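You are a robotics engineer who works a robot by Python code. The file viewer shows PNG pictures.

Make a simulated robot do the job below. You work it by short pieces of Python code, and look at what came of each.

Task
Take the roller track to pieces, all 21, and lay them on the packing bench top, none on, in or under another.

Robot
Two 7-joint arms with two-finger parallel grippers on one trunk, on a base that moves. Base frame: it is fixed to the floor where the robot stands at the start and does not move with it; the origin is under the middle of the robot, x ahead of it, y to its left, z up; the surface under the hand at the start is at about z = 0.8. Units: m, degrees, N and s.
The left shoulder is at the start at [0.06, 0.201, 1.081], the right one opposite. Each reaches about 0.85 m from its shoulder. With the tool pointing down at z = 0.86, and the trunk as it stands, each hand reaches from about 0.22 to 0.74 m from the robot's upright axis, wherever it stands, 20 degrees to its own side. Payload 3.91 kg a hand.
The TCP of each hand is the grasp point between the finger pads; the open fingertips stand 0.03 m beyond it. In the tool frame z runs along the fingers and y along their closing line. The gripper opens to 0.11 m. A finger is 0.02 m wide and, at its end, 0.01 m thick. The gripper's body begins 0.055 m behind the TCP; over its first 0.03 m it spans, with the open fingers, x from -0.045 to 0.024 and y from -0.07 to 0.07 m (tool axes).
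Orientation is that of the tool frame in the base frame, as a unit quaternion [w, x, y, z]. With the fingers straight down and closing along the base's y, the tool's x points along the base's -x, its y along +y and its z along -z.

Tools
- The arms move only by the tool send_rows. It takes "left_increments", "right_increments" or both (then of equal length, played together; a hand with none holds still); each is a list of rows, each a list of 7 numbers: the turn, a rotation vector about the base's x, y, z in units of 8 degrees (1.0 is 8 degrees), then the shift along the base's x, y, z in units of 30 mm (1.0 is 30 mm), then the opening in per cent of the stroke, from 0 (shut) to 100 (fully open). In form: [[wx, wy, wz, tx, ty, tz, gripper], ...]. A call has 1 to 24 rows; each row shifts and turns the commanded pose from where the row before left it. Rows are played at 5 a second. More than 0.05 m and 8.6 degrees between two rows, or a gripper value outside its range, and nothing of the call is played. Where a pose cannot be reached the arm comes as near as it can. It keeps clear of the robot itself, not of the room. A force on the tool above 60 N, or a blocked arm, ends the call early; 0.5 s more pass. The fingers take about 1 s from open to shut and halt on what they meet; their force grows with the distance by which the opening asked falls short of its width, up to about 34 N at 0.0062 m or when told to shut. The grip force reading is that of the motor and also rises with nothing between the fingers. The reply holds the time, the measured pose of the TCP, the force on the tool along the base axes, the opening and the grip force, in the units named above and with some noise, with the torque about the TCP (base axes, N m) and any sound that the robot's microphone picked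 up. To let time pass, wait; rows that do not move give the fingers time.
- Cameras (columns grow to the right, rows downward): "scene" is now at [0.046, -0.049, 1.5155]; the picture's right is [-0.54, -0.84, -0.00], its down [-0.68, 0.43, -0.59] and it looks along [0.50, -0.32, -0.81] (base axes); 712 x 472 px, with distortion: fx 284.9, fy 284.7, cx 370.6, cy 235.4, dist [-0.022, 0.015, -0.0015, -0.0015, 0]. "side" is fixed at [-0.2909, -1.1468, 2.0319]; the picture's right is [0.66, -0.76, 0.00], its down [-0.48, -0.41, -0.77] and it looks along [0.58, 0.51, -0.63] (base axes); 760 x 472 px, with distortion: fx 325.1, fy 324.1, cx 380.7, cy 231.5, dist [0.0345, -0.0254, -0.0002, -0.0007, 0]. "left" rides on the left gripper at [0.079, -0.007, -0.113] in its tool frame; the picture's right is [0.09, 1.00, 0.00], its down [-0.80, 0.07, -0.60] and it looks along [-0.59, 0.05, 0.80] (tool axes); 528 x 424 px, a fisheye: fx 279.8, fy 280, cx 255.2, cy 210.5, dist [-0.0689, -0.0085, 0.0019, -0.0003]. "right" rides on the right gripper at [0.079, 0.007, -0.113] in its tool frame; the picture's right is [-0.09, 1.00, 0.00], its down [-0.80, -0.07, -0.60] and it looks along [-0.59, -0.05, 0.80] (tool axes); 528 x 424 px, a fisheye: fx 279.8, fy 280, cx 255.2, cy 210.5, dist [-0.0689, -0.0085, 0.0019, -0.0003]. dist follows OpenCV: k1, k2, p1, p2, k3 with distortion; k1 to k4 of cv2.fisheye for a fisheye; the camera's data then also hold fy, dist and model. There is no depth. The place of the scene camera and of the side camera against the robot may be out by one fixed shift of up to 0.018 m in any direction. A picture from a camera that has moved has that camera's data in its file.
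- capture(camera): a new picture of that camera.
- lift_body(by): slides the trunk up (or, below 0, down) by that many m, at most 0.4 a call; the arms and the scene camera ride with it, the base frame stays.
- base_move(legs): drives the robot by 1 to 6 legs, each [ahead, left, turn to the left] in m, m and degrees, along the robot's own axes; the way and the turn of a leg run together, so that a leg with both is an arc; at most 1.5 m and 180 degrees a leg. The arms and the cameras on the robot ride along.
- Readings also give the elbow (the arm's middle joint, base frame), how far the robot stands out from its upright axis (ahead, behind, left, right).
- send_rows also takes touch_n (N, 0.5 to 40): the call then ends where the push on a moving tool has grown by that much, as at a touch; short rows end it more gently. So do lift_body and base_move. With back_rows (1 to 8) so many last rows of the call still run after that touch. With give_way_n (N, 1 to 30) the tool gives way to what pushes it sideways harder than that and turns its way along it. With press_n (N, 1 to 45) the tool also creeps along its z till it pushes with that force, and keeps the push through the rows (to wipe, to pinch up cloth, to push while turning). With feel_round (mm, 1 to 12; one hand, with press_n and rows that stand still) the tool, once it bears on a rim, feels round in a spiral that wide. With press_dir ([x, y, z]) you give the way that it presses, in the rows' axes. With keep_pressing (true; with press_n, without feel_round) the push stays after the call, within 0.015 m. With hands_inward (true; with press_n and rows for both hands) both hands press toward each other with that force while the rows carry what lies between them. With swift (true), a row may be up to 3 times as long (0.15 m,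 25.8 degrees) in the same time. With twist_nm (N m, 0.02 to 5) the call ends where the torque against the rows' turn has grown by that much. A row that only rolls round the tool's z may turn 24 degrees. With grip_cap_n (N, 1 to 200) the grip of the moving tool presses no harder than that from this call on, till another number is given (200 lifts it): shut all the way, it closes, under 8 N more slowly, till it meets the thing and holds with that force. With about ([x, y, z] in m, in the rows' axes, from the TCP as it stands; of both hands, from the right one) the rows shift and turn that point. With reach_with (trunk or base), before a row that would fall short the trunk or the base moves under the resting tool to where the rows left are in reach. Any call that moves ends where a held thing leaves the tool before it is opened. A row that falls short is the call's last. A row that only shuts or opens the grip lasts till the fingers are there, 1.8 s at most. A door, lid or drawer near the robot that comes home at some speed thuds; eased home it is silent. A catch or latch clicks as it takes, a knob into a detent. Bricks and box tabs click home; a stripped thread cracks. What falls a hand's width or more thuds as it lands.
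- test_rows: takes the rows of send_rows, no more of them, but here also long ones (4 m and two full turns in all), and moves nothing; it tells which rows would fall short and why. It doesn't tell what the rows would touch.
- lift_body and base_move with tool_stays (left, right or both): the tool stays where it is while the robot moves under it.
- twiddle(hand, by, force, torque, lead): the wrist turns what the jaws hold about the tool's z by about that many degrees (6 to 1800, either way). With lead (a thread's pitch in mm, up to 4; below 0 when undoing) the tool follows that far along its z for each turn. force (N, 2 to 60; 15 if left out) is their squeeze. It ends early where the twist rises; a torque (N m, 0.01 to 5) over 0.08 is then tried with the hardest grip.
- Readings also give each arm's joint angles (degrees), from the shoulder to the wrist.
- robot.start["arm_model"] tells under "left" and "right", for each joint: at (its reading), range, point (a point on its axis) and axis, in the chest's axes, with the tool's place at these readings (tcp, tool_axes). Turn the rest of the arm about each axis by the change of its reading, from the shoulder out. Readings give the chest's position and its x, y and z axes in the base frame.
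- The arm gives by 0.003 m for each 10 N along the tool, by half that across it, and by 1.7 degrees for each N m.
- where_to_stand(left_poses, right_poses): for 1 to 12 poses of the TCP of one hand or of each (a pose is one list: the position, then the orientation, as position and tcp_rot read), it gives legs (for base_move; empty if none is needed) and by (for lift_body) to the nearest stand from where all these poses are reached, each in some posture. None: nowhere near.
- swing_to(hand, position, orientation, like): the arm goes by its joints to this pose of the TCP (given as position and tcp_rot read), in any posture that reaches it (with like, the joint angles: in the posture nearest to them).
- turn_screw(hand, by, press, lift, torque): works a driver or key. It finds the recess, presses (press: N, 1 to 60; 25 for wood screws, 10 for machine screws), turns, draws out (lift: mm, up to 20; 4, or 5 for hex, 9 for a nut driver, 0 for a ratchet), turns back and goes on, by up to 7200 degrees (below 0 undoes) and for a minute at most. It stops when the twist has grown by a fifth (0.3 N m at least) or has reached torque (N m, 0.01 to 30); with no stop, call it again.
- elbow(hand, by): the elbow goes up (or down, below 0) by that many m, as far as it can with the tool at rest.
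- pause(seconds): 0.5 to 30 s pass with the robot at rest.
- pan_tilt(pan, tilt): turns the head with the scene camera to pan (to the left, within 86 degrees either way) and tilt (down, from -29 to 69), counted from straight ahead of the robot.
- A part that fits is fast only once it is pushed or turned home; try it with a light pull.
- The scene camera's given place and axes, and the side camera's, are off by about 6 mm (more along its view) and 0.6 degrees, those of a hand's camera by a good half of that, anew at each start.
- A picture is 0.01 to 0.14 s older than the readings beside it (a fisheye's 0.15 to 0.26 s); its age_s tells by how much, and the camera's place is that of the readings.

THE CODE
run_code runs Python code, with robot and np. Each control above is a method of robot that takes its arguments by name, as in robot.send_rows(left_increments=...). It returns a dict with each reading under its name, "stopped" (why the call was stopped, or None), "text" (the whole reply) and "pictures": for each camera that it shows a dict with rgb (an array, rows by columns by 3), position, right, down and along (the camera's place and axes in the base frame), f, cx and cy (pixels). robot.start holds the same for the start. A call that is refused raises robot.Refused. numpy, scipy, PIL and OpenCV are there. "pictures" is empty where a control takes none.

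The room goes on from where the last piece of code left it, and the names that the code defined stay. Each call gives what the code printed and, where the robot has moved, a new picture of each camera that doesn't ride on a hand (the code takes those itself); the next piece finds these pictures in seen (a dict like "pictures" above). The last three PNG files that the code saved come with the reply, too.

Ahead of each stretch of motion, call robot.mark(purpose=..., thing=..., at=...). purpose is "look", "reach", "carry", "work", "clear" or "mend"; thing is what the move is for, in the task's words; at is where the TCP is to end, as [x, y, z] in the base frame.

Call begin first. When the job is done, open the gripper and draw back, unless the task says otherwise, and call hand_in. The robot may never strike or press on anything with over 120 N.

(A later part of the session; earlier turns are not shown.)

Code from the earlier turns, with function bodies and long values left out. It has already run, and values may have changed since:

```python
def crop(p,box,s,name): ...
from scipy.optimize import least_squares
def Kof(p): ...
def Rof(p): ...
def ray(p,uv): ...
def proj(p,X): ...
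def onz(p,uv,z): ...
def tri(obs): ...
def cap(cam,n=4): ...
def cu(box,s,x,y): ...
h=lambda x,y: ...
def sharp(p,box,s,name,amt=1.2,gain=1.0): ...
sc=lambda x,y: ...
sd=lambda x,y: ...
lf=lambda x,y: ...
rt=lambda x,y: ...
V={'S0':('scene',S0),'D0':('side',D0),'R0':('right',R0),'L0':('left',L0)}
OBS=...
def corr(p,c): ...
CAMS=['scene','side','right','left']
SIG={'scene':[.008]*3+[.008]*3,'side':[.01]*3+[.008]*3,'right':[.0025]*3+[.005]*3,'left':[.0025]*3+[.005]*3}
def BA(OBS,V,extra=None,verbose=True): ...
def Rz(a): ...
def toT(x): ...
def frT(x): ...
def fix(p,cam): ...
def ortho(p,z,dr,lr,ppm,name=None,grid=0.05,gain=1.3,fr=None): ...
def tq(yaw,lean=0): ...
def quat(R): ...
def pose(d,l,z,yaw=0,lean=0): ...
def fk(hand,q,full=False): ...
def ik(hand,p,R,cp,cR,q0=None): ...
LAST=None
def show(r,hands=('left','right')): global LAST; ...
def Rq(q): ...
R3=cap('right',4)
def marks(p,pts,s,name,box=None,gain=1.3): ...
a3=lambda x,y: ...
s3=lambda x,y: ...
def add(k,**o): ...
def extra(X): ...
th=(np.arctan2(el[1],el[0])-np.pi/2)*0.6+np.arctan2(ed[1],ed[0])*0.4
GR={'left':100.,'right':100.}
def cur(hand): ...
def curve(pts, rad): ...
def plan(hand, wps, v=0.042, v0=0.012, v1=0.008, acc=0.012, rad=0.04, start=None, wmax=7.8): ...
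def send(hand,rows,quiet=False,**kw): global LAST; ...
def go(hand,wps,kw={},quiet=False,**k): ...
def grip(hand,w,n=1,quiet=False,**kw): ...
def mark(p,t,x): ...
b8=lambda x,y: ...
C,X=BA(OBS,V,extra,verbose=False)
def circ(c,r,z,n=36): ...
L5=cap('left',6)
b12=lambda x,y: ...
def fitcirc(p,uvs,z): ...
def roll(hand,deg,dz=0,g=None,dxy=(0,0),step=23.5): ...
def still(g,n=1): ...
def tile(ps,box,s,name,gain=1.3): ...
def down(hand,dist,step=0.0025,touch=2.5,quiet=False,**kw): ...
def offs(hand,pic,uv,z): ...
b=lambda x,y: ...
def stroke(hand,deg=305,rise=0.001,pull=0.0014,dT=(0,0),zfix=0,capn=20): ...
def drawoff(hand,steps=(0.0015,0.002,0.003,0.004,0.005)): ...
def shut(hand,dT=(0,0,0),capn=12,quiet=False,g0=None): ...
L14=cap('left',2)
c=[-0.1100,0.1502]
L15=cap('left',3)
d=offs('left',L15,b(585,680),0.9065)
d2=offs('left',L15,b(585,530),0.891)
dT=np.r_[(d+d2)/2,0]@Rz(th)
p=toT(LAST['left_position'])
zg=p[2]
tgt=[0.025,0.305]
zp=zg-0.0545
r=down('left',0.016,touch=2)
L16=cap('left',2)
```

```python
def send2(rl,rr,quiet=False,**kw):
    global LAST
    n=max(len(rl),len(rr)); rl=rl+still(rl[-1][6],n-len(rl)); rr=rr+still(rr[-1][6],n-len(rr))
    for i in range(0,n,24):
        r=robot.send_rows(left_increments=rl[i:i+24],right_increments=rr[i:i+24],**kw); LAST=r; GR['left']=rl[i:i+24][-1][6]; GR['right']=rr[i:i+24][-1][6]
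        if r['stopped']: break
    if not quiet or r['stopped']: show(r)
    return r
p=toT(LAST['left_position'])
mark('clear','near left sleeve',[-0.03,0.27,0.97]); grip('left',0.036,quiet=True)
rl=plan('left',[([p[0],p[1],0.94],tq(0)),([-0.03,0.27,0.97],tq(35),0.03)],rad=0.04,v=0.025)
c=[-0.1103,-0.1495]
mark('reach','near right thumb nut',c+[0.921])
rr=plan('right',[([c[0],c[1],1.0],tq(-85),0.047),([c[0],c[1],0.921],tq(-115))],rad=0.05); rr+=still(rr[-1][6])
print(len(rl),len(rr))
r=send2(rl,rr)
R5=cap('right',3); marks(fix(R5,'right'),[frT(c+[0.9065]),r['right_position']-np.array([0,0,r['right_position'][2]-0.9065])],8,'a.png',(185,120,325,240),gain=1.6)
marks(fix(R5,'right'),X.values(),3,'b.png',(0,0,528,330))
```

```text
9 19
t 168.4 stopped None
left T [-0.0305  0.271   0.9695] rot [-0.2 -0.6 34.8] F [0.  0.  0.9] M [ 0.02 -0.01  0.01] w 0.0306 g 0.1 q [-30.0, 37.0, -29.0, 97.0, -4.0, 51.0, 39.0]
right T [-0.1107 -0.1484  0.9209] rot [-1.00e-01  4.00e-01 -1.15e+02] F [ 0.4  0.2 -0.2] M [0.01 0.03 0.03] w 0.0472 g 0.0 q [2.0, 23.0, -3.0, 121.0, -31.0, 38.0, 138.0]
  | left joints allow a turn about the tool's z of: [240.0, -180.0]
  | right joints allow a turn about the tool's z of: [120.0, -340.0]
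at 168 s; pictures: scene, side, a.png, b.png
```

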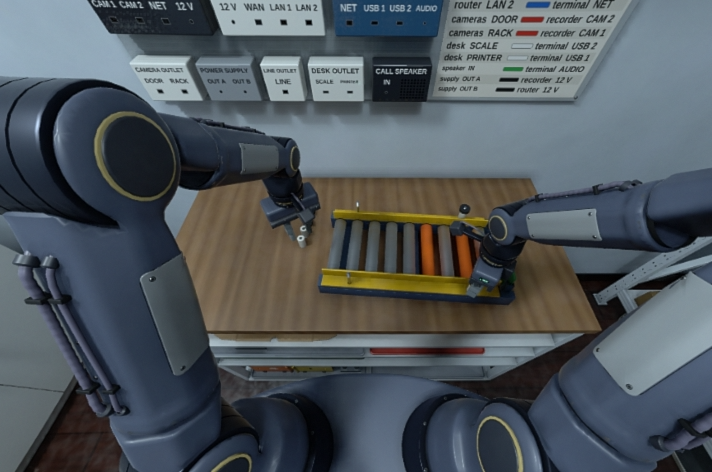

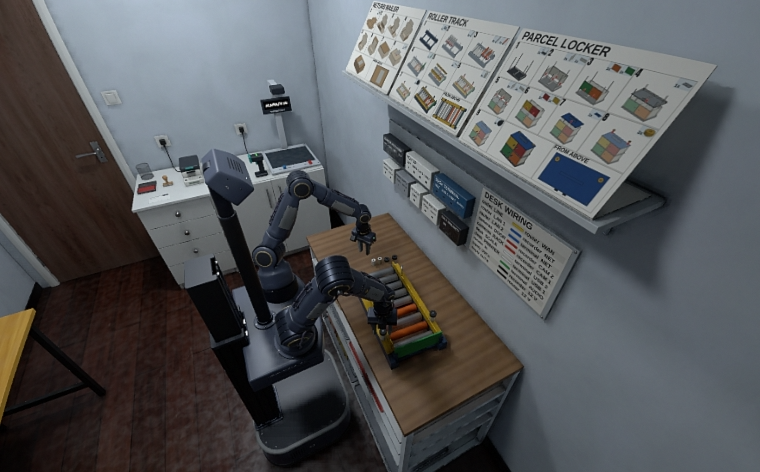

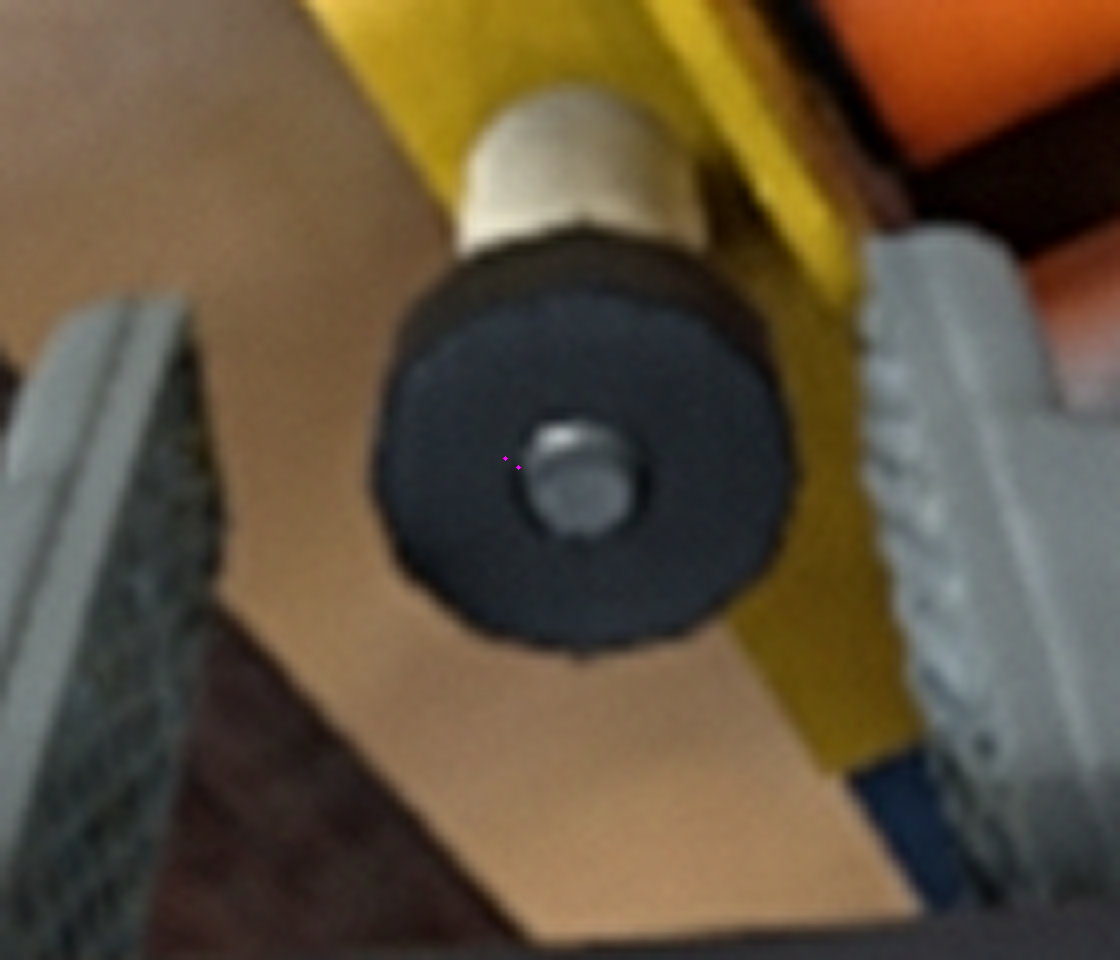

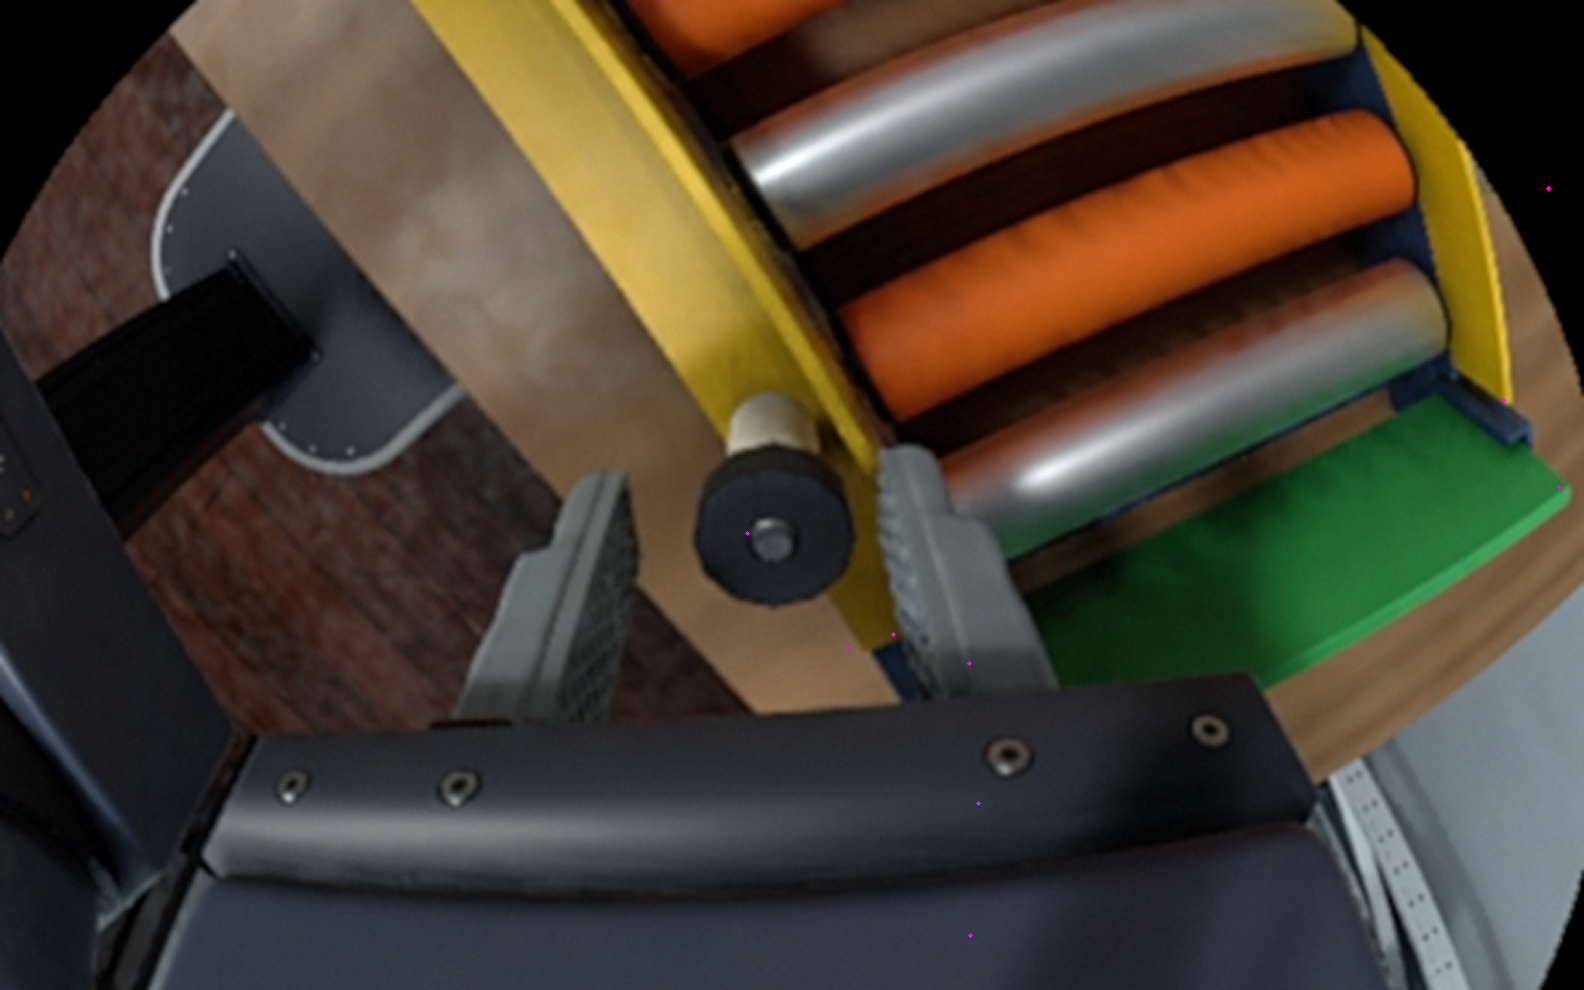

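```python
def toolfix(p,hand,r):
    return np.array(r[hand+'_position']),Rq(r[hand+'_tcp_rot'])
pr,Rr=cur('right')
# camera pose in the tool frame (nominal), from the picture
TF=[('right',R5,pr,Rr,[((0.0104,-0.0244,0.03),b(185,298)),((0.0104,0.0244,0.03),b(868,238))]),
    ('right',R3,np.array([0,0,0]),None,[((0.0104,-0.0557,0.03),a3(478,490)),((0.0104,0.0557,0.03),a3(1040,447))])]
def nominal(pic,hand):
    s=1 if hand=='right' else -1
    q=dict(pic); q['position']=np.array([0.079,0.007*s,-0.113]); 
    Rc_=Rof(R5)@Rr if hand=='right' else Rof(L16)@tq(0)
    q['right'],q['down'],q['along']=Rc_; return q
NR=nominal(R5,'right'); print((R5['position']-pr)@Rr,Rof(NR).round(3))
NR['position']=(R5['position']-pr)@Rr
V['R5']=('right',R5); add('kNR',R5=b(580,490)); add('rNRout',R5=a3(869,650)); add('rFRtop',R5=a3(1510,403))
V['L5']=('left',L5); add('kNL',L5=b12(595,636))
tips=[t for f in TF for t in f[4]]
def BA2():
    names=list(OBS); X0=np.array([X[k] for k in names])
    def f(x,det=False):
        Cc={c:x[6*i:6*i+6] for i,c in enumerate(CAMS)}; Xx=dict(zip(names,x[24:].reshape(-1,3)))
        Q={v:corr(p,Cc[c]) for v,(c,p) in V.items()}; res=[]
        for k in names:
            for v,uv in OBS[k].items(): res+=list((proj(Q[v],Xx[k])-uv)/(0.5 if v not in('R5','L5','L4') else 1.0))
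        q=corr(NR,Cc['right']); e=[proj(q,np.array(t))-uv for t,uv in tips]
        res+=list(np.ravel(e)/0.5)
        for c in CAMS: res+=list(Cc[c]/SIG[c])
        res+=extra(Xx)+[(Xx['bNL'][2]-0.80)/0.001]
        return (Cc,Xx,e) if det else np.array(res)
    s=least_squares(f,np.r_[np.concatenate([C[c] for c in CAMS]),X0.ravel()],loss='soft_l1',x_scale=0.01)
    return f(s.x,True)
C2,X2,e=BA2(); print(np.round(e,1))
for c_ in CAMS: print(c_,(C2[c_][:3]*1000).round(1),np.degrees(C2[c_][3:]).round(2))
for k in X2: print(k,toT(X2[k]).round(4))
C['right']=C2['right']; C['scene']=C2['scene']; C['side']=C2['side']
d=offs('right',R5,b(580,490),0.9065)
```

```text
[ 0.07749624  0.00768793 -0.11519361] [[-0.089  0.996  0.001]
 [-0.8   -0.071 -0.595]
 [-0.593 -0.054  0.803]]
[[ 0.5 -0.2]
 [ 0.4  0.3]
 [-0.5 -0.2]
 [-0.4 -1.2]]
scene [ 4.7 -5.4 22.5] [-0.66  0.14  0.34]
side [ 7.5  4.7 -0.8] [-0.11 -0.28 -0.02]
right [ 0.7 -1.7  1.3] [ 0.79 -0.17 -0.09]
left [ 0.  -2.4  4.8] [0.02 0.02 0.17]
kNL [-0.1095  0.1499  0.9029]
kNR [-0.1098 -0.1507  0.9027]
kFL [0.116  0.15   0.9028]
kFR [ 0.1157 -0.1505  0.9028]
rNLtop [-0.0898  0.2199  0.8773]
rNLout [-0.1205  0.22    0.8506]
rNRtop [-0.0892 -0.2211  0.8772]
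rNRout [-0.1205 -0.221   0.8501]
rFLtop [0.0994 0.2206 0.8774]
rFRtop [ 0.0992 -0.2213  0.8775]
gN [-0.0992 -0.2405  0.9042]
gF [ 0.1059 -0.2419  0.9023]
fNLbot [-0.1186  0.2293  0.8009]
fNRbot [-0.1183 -0.2605  0.8002]
fFLbot [0.1012 0.228  0.7976]
bNL [-0.2508  0.6717  0.7979]
bFR [ 0.3702 -0.4435  0.7962]
bNR [-0.1681 -0.4834  0.7898]
seen at [-0.1079 -0.1488  0.9065] tcp [-0.1107 -0.1484  0.9209]
at 168 s; pictures: none, as the robot has not moved
```

```python
def undo(hand,dT0,first,name,c,nmax=6):
    mark('work',name,[c[0],c[1],0.93]); dv=Rz(th)@np.array(dT0,float)/0.03
    rows=([[0,0,0,*dv,30]] if np.linalg.norm(dT0)>0.0007 else [])+still(0)+roll(hand,first,dz=0.0022,g=0)
    r=send(hand,rows,grip_cap_n=30,twist_nm=1.0); pics=[cap(hand,2)]
    F=np.array(r[hand+'_force'])@Rz(th)
    if r['stopped']: return r,pics
    for i in range(nmax):
        dT=np.clip(F[:2]*0.0001,-0.0007,0.0007)
        r,F=stroke(hand,dT=dT,rise=0.0011); pics.append(cap(hand,2))
        if F is None or r['stopped'] or (F[2]>-1.5 and i>=3): break
    return r,pics
r,pics=undo('right',(0.0025,-0.001,0.0005),290,'near right thumb nut',c)
tile(pics,(222,135,288,215),4,'a.png',gain=1.2)
```

```text
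t 172.5 stopped None
right T [-0.1083 -0.15    0.9234] rot [ -0.6   0.  175.5] F [ 0.5 -2.  -3.9] M [-0.03 -0.03 -0.05] w 0.027 g 30.1 q [47.0, 32.0, 52.0, 121.0, -59.0, 56.0, -129.0]
  | right joints allow a turn about the tool's z of: [360.0, -50.0]
t 180.8 from [-0.1083 -0.1496  0.923 ] to [-0.1085 -0.1502  0.9234] F [ 3.5 -2.4 -4. ] Mz -0.05 w 0.0274 []
t 189.2 from [-0.1092 -0.1486  0.9236] to [-0.107  -0.1496  0.9253] F [ 1.6 -3.6 -5. ] Mz -0.04 w 0.0284 []
t 197.4 from [-0.1075 -0.15    0.9253] to [-0.107  -0.1507  0.9274] F [ 2.8 -3.3 -3.9] Mz -0.04 w 0.0292 []
t 205.4 from [-0.1092 -0.1487  0.9265] to [-0.1074 -0.1501  0.9287] F [ 0.7 -3.1  0.6] Mz 0.0 w 0.0287 []
at 205 s; pictures: scene, side, a.png
```

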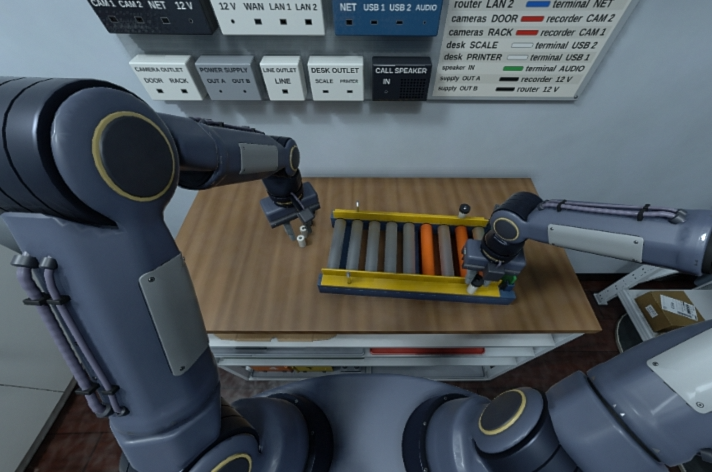

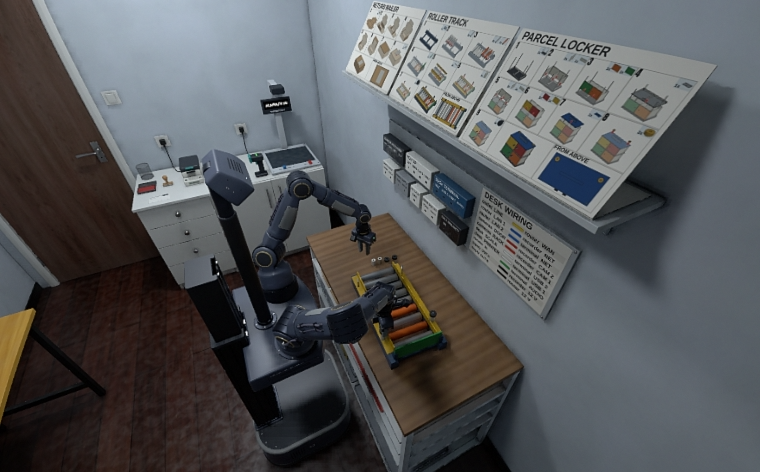

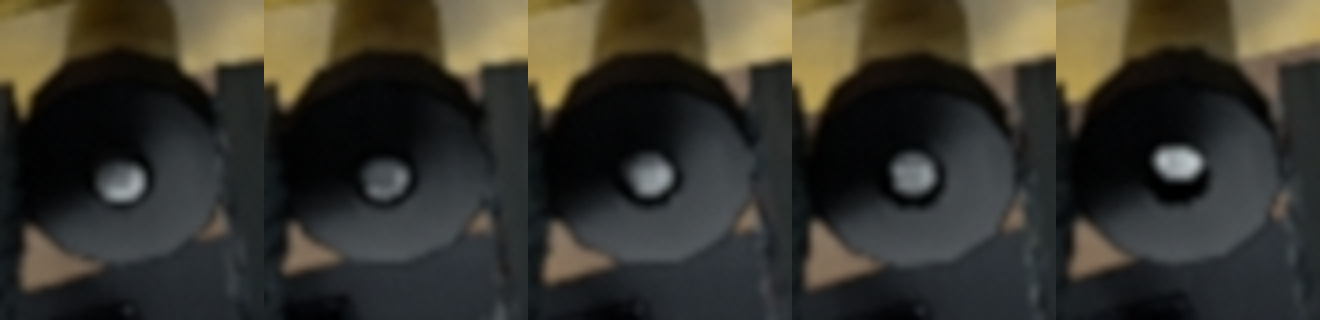

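```python
tgt=[0.115,-0.403]
mark('carry','near right thumb nut',tgt+[0.833])
r=drawoff('right'); assert not r['stopped']
p=toT(LAST['right_position'])
rows=plan('right',[([p[0],p[1],0.985],tq(168)),([tgt[0],tgt[1],0.985],tq(95)),([tgt[0],tgt[1],0.840],tq(80))],rad=[0.035,0.07],v0=0.02)
print(robot.test_rows(right_increments=rows)['text'])
r=send('right',rows)
r=down('right',0.016)
R6=cap('right',2)
p=toT(LAST['right_position'])
if r['stopped']:
    mark('clear','near right thumb nut',[p[0],p[1],0.87]); grip('right',0.046,quiet=True)
    c=[0.1162,-0.1500]
    mark('reach','far right thumb nut',c+[0.921])
    rows=plan('right',[([p[0],p[1],0.87],tq(78)),([p[0],p[1]+0.03,0.972],tq(55)),([c[0],c[1],0.972],tq(-25)),([c[0],c[1],0.921],tq(-35))],rad=[0.03,0.05,0.03])
    r=send('right',rows+still(rows[-1][6]))
R7=cap('right',3); marks(fix(R7,'right'),[frT(c+[0.9065]),r['right_position']-np.array([0,0,r['right_position'][2]-0.9065])],8,'a.png',(185,120,325,240),gain=1.6)
marks(fix(R6,'right'),[],2,'b.png',(0,0,528,330))
```

```text
every row is in reach
t 210.6 stopped None
right T [ 0.1145 -0.4027  0.8401] rot [-0.3 -0.3 80.1] F [-0.7  0.7 -0.4] M [-0.01 -0.02 -0.01] w 0.0287 g 17.5 q [41.0, 65.0, 32.0, 42.0, -49.0, 72.0, -91.0]
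  | right joints allow a turn about the tool's z of: [280.0, -80.0]
t 211.9 stopped stopped in row 4 (right hand): the force on the tool changed by as much as was asked; the commanded pose now lies on the row's line, as far along as the tool got
right T [ 0.1151 -0.4009  0.8342] rot [-0.2 -0.3 80.2] F [ 0.6 -0.4  2. ] M [-0.    0.02 -0.02] w 0.0287 g 17.0 q [41.0, 66.0, 32.0, 42.0, -49.0, 71.0, -91.0]
  | right joints allow a turn about the tool's z of: [280.0, -80.0]
  | stopped in row 4 (right hand): the force on the tool changed by as much as was asked; the commanded pose now lies on the row's line, as far along as the tool got
t 217.8 stopped None
right T [ 0.1171 -0.1504  0.9225] rot [ -0.1   0.5 -35.1] F [0.7 0.7 0.1] M [ 0.02 -0.07  0.04] w 0.0454 g 0.0 q [12.0, 52.0, 15.0, 66.0, -35.0, 67.0, 51.0]
  | right joints allow a turn about the tool's z of: [160.0, -230.0]
at 218 s; pictures: scene, side, a.png, b.png
```

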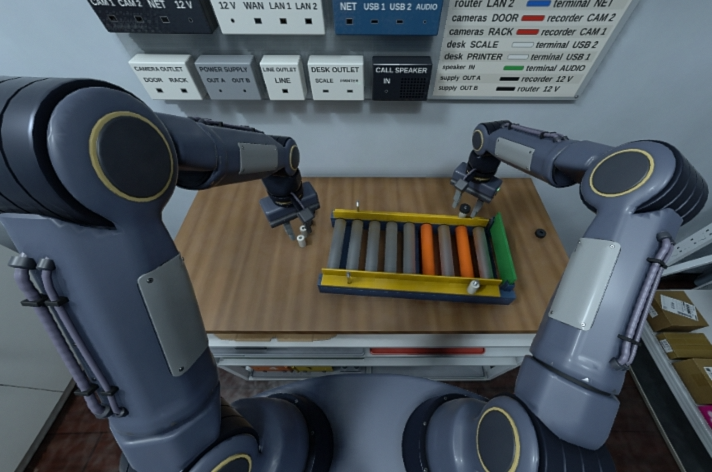

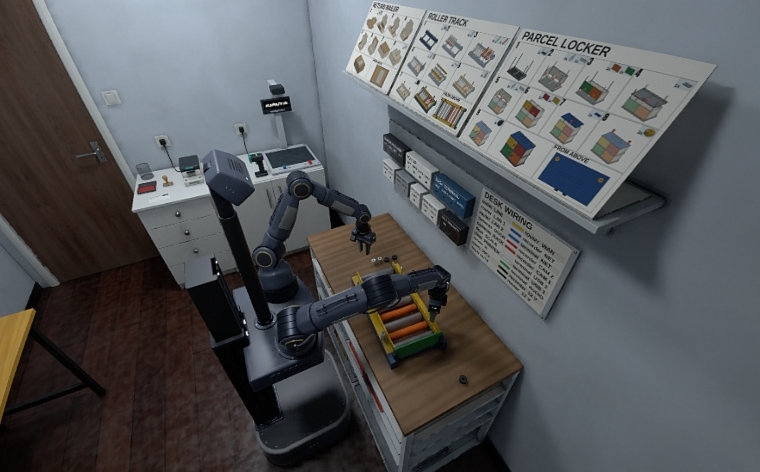

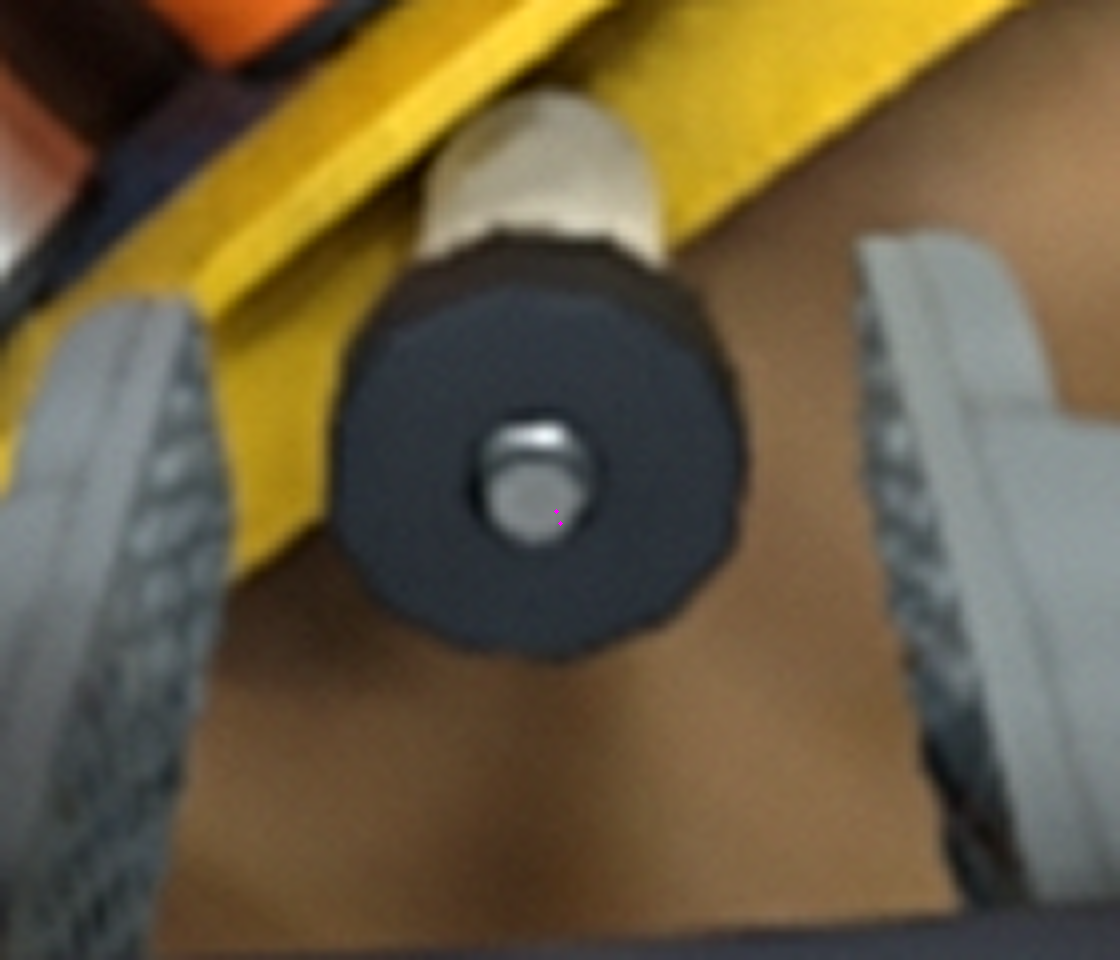

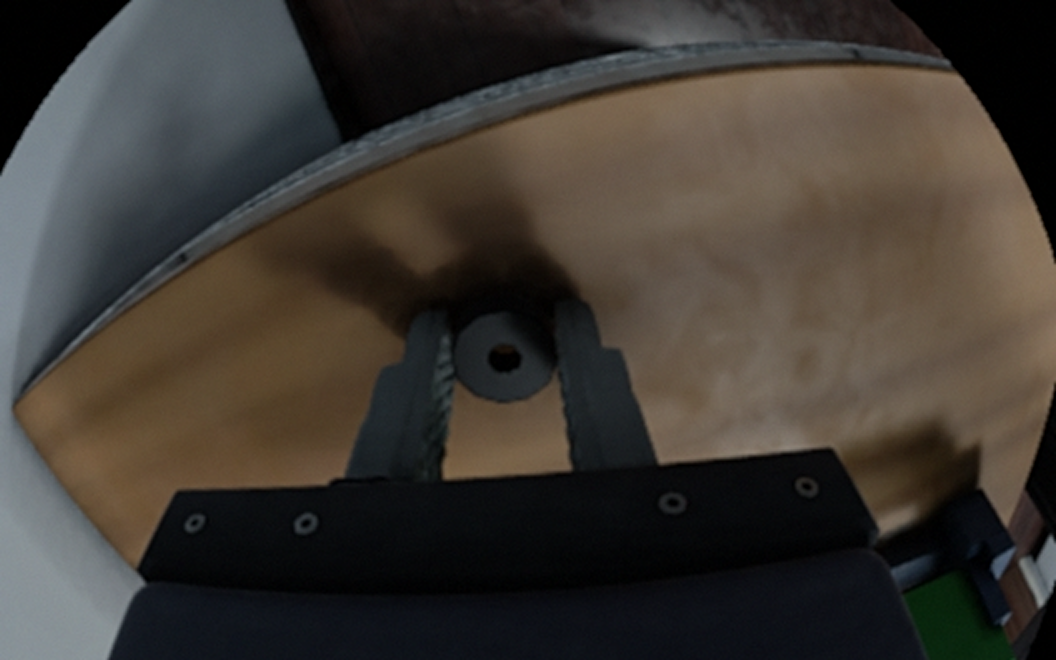

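```python
def undo(hand,dT0,first,name,c,nmax=6,deg=305):
    mark('work',name,[c[0],c[1],0.93]); dv=Rz(th)@np.array(dT0,float)/0.03
    rows=([[0,0,0,*dv,30]] if np.linalg.norm(dT0)>0.0007 else [])+still(0)+roll(hand,first,dz=0.002,g=0)
    r=send(hand,rows,grip_cap_n=30,twist_nm=1.0); pics=[cap(hand,2)]
    F=np.array(r[hand+'_force'])@Rz(th)
    if r['stopped']: return r,pics
    for i in range(nmax):
        dT=np.clip(F[:2]*0.0001,-0.0007,0.0007)
        r,F=stroke(hand,deg=deg,dT=dT,rise=0.0011); pics.append(cap(hand,2))
        if F is None or r['stopped'] or (F[2]>-1.5 and i>=3): break
    return r,pics
r,pics=undo('right',(-0.001,0,-0.001),205,'far right thumb nut',c,deg=328)
tile(pics,(222,135,288,215),4,'a.png',gain=1.2)
```

```text
t 221.2 stopped None
right T [ 0.1178 -0.15    0.9226] rot [-1.2e+00  1.0e-01  1.7e+02] F [ 8.8  3.1 -2.8] M [-0.02 -0.25 -0.04] w 0.0284 g 27.7 q [27.0, 59.0, 46.0, 67.0, -61.0, 76.0, -143.0]
  | right joints allow a turn about the tool's z of: [360.0, -30.0]
t 229.9 from [ 0.1167 -0.1504  0.921 ] to [ 0.1167 -0.1507  0.9217] F [ 3.4  2.1 -3.2] Mz -0.01 w 0.0289 []
t 238.4 from [ 0.1164 -0.151   0.9222] to [ 0.1175 -0.1499  0.9239] F [ 3.7  0.7 -3.4] Mz -0.01 w 0.0271 []
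t 247.3 from [ 0.1171 -0.1503  0.9235] to [ 0.1165 -0.1496  0.9239] F [-1.   2.6 -2.4] Mz -0.01 w 0.0287 []
t 255.3 from [ 0.1162 -0.1501  0.9243] to [ 0.1163 -0.151   0.9292] F [0.3 1.7 0. ] Mz -0.01 w 0.0292 []
at 255 s; pictures: scene, side, a.png
```

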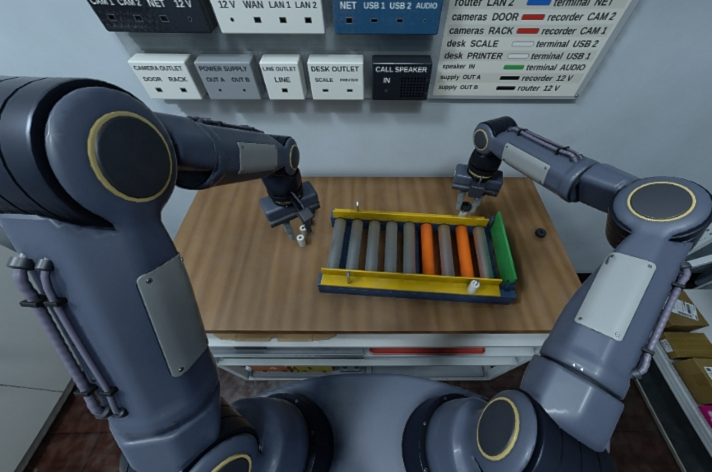

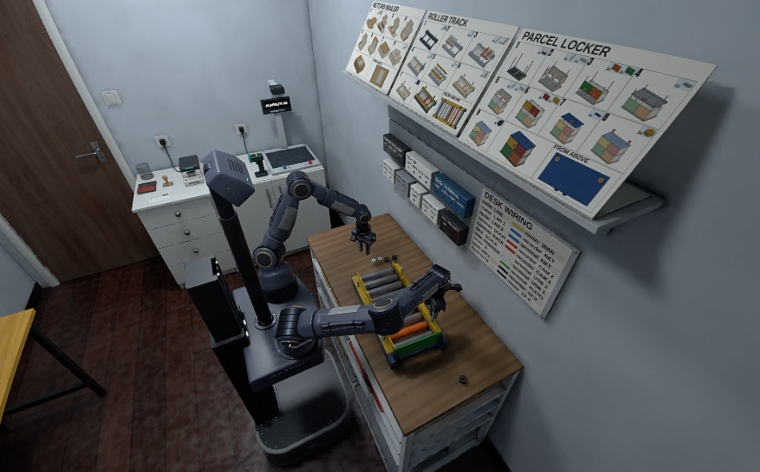

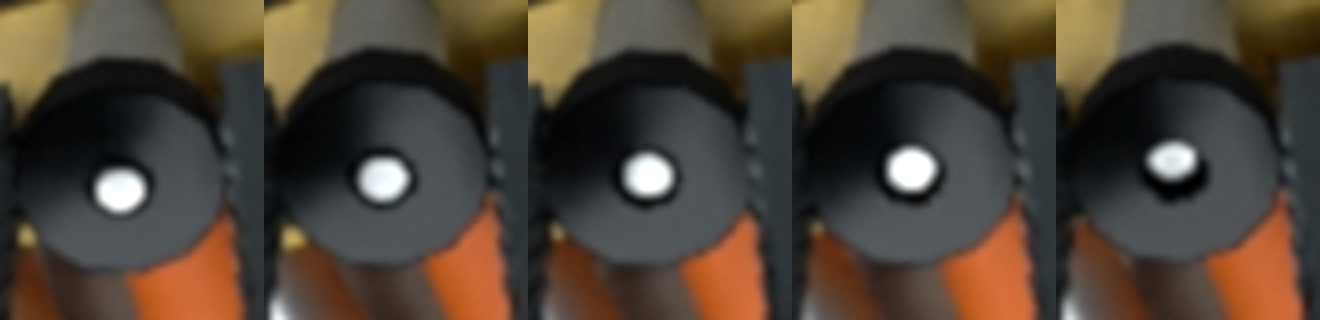

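```python
tgt=[0.115,-0.355]
mark('carry','far right thumb nut',tgt+[0.833])
r=drawoff('right'); assert not r['stopped']
p=toT(LAST['right_position'])
rows=plan('right',[([p[0],p[1],0.985],tq(160)),([tgt[0],tgt[1],0.985],tq(85)),([tgt[0],tgt[1],0.840],tq(70))],rad=[0.035,0.06],v0=0.02)
r=send('right',rows)
r=down('right',0.016)
R6=cap('right',2)
p=toT(LAST['right_position'])
if r['stopped']:
    mark('clear','far right thumb nut',[p[0],p[1],0.87]); grip('right',0.044,quiet=True)
    c=[0.1162,-0.1502]
    mark('reach','far right sleeve',c+[0.901])
    rows=plan('right',[([p[0],p[1],0.87],tq(68)),([p[0],p[1]+0.015,0.975],tq(50)),([c[0],c[1],0.975],tq(2),0.036),([c[0],c[1],0.901],tq(0))],rad=[0.03,0.045,0.03])
    r=send('right',rows+still(rows[-1][6]))
R7=cap('right',3); marks(fix(R7,'right'),[frT(c+[0.9065]),r['right_position']-np.array([0,0,r['right_position'][2]-0.9065])],8,'a.png',(185,120,325,240),gain=1.6)
marks(fix(R6,'right'),[],2,'b.png',(0,0,528,330))
```

```text
t 260.6 stopped None
right T [ 0.1156 -0.3543  0.8406] rot [ 0.   0.4 70. ] F [ 0.1  0.4 -0.3] M [ 0.01 -0.04  0.  ] w 0.0292 g 20.0 q [39.0, 63.0, 32.0, 50.0, -50.0, 70.0, -73.0]
  | right joints allow a turn about the tool's z of: [260.0, -100.0]
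t 262.1 stopped stopped in row 5 (right hand): the force on the tool changed by as much as was asked; the commanded pose now lies on the row's line, as far along as the tool got
right T [ 0.1162 -0.3536  0.8322] rot [ 0.   0.4 70. ] F [ 0.4 -0.4  1.1] M [-0.01 -0.03  0.01] w 0.0292 g 19.5 q [39.0, 64.0, 31.0, 50.0, -50.0, 69.0, -73.0]
  | right joints allow a turn about the tool's z of: [270.0, -100.0]
  | stopped in row 5 (right hand): the force on the tool changed by as much as was asked; the commanded pose now lies on the row's line, as far along as the tool got
t 266.8 stopped None
right T [ 0.1164 -0.151   0.9023] rot [-0.4 -0.2 -0. ] F [ 0.3 -0.2 -0.3] M [ 0.02 -0.02 -0.03] w 0.036 g 0.1 q [17.0, 54.0, 22.0, 67.0, -42.0, 66.0, 20.0]
  | right joints allow a turn about the tool's z of: [200.0, -200.0]
at 267 s; pictures: scene, side, a.png, b.png
```

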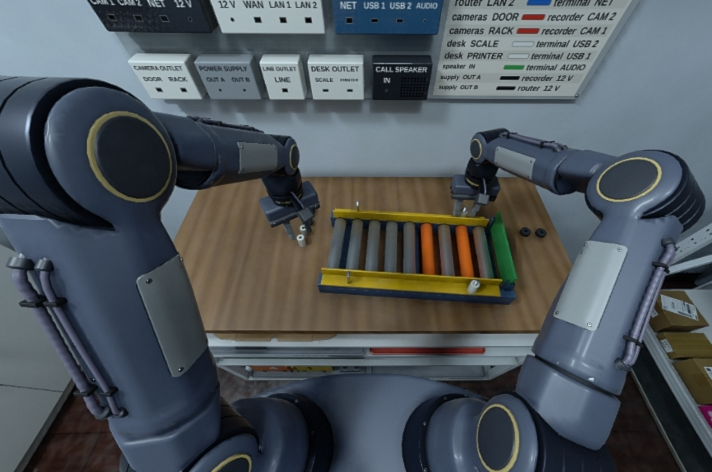

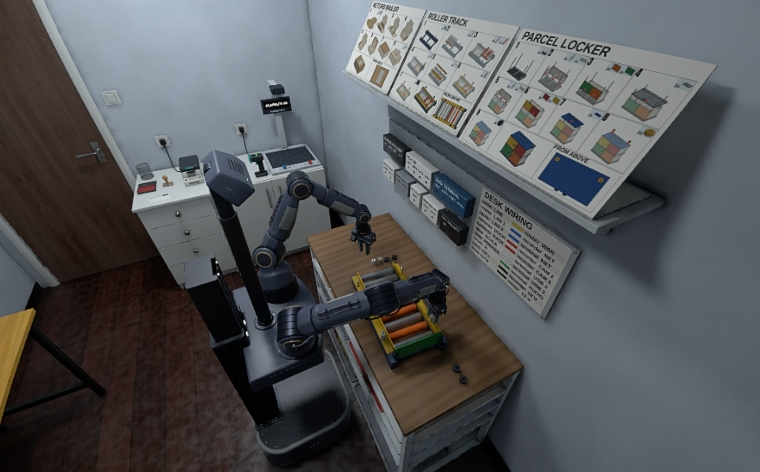

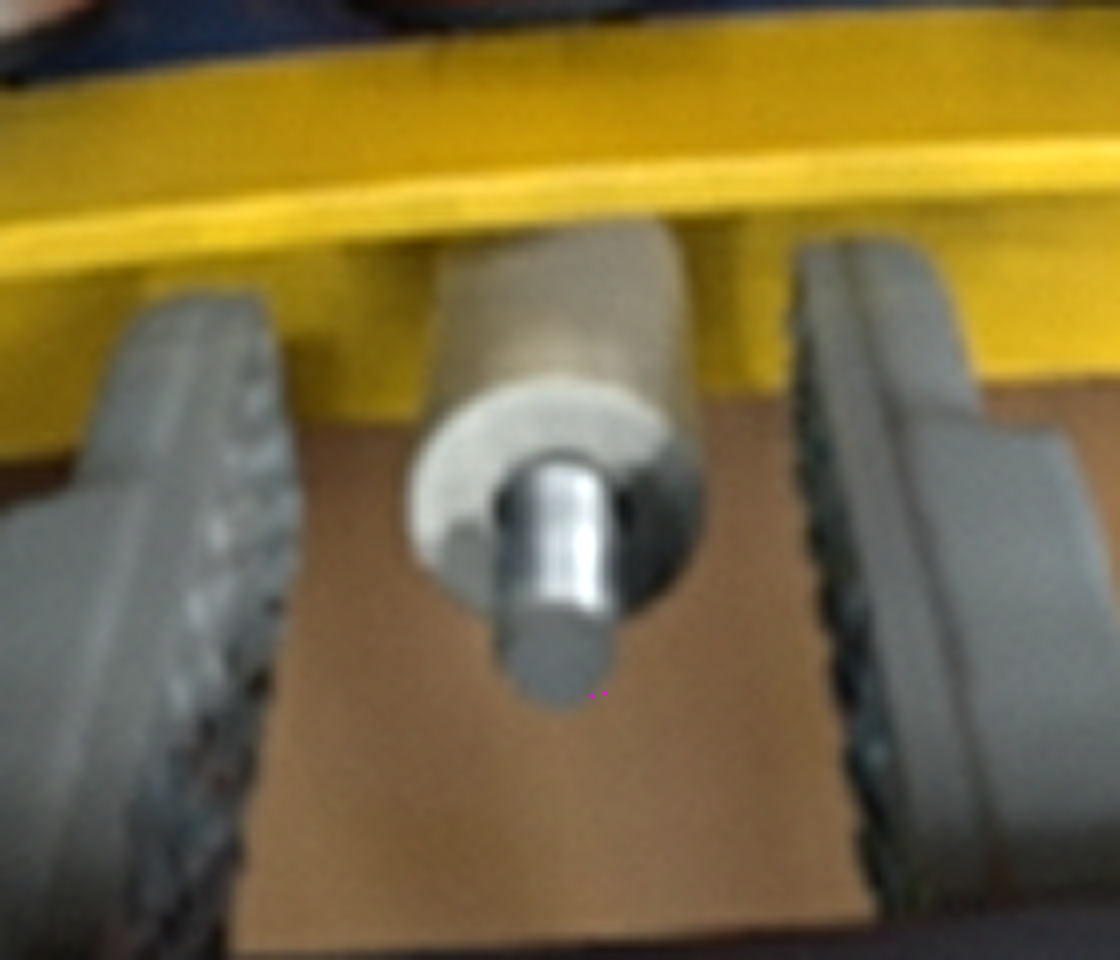

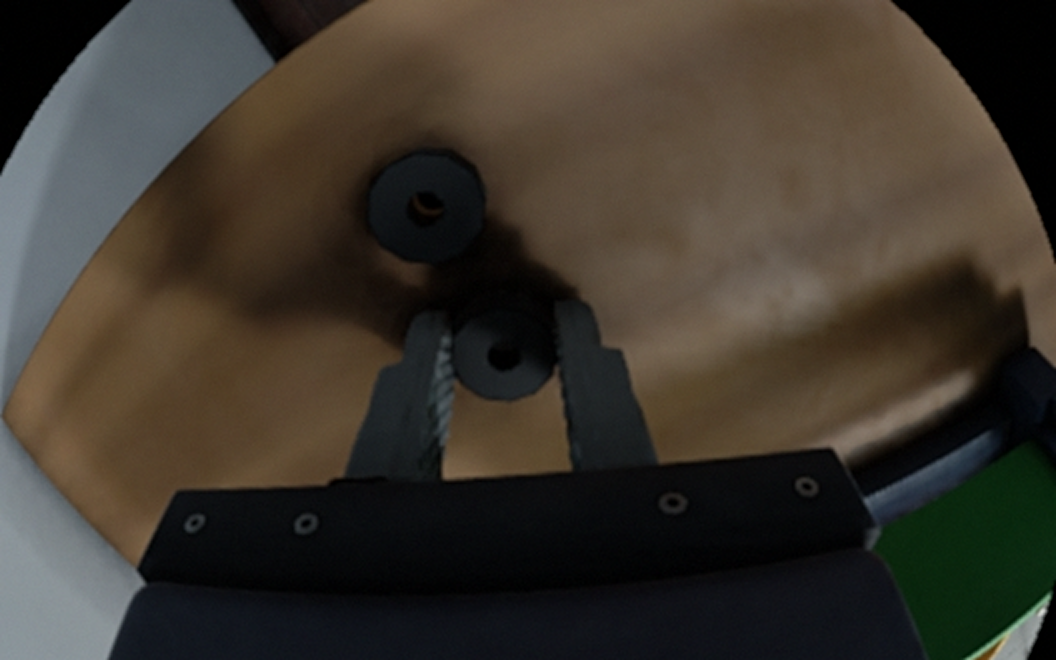

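```python
def sleeve(hand,name,tgt,dT=(0,0,0),yaw=0):
    p=toT(LAST[hand+'_position']); mark('work',name,p)
    r=shut(hand,dT); assert 0.016<r[hand+'_width']<0.022
    p=toT(LAST[hand+'_position']); zp=p[2]-0.0545
    mark('carry',name,list(tgt)+[zp])
    rows=plan(hand,[([p[0],p[1],0.992],),([tgt[0],tgt[1],0.992],tq(yaw)),([tgt[0],tgt[1],zp+0.007],tq(yaw))],rad=[0.028,0.05],v0=0.006,acc=0.009)
    t=robot.test_rows(**{hand+'_increments':rows})['text']; print(t)
    r=send(hand,rows)
    return down(hand,0.016,touch=2)
r=sleeve('right','far right sleeve',(0.163,-0.308))
R6=cap('right',2); p=toT(LAST['right_position'])
if r['stopped']:
    mark('clear','far right sleeve',[p[0],p[1],0.89]); grip('right',0.035,quiet=True)
    c=[-0.1085,-0.1500]
    mark('reach','near right sleeve',c+[0.901])
    rows=plan('right',[([p[0],p[1],0.975],tq(0)),([c[0],c[1],0.975],tq(0),0.036),([c[0],c[1],0.901],tq(0))],rad=[0.05,0.035])
    r=send('right',rows+still(rows[-1][6]))
R7=cap('right',3); marks(fix(R7,'right'),[frT(c+[0.9065]),r['right_position']-np.array([0,0,r['right_position'][2]-0.9065])],8,'a.png',(185,120,325,240),gain=1.6)
marks(fix(R6,'right'),[],2,'b.png',(0,0,528,330))
```

```text
t 268.8 stopped None
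right T [ 0.1167 -0.1512  0.9031] rot [-0.   0.1  0.1] F [-0.8  0.6 -0.1] M [ 0.02  0.02 -0.01] w 0.0196 g 9.9 q [17.0, 54.0, 22.0, 67.0, -42.0, 66.0, 19.0]
  | right joints allow a turn about the tool's z of: [200.0, -200.0]
every row is in reach
t 271.8 stopped None
right T [ 0.1619 -0.3082  0.8529] rot [-0.2 -0.2  0.1] F [-0.9 -0.5  0.2] M [ 0.   -0.01  0.02] w 0.0196 g 10.0 q [27.0, 67.0, 20.0, 38.0, -39.0, 72.0, -5.0]
  | right joints allow a turn about the tool's z of: [190.0, -170.0]
t 273.1 stopped stopped in row 4 (right hand): the force on the tool changed by as much as was asked; the commanded pose now lies on the row's line, as far along as the tool got
right T [ 0.162  -0.3088  0.849 ] rot [-0.2 -0.2  0.1] F [ 0.5 -1.3  0.4] M [-0.05 -0.01  0.  ] w 0.0196 g 9.6 q [27.0, 68.0, 20.0, 38.0, -39.0, 72.0, -5.0]
  | right joints allow a turn about the tool's z of: [190.0, -170.0]
  | stopped in row 4 (right hand): the force on the tool changed by as much as was asked; the commanded pose now lies on the row's line, as far along as the tool got
t 277.3 stopped None
right T [-0.1074 -0.1506  0.902 ] rot [-0.2 -0.2  0.1] F [0.5 0.5 0.6] M [ 0.01  0.04 -0.04] w 0.0352 g 0.1 q [23.0, 26.0, 20.0, 121.0, -46.0, 41.0, 36.0]
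  | right joints allow a turn about the tool's z of: [230.0, -230.0]
at 277 s; pictures: scene, side, a.png, b.png
```

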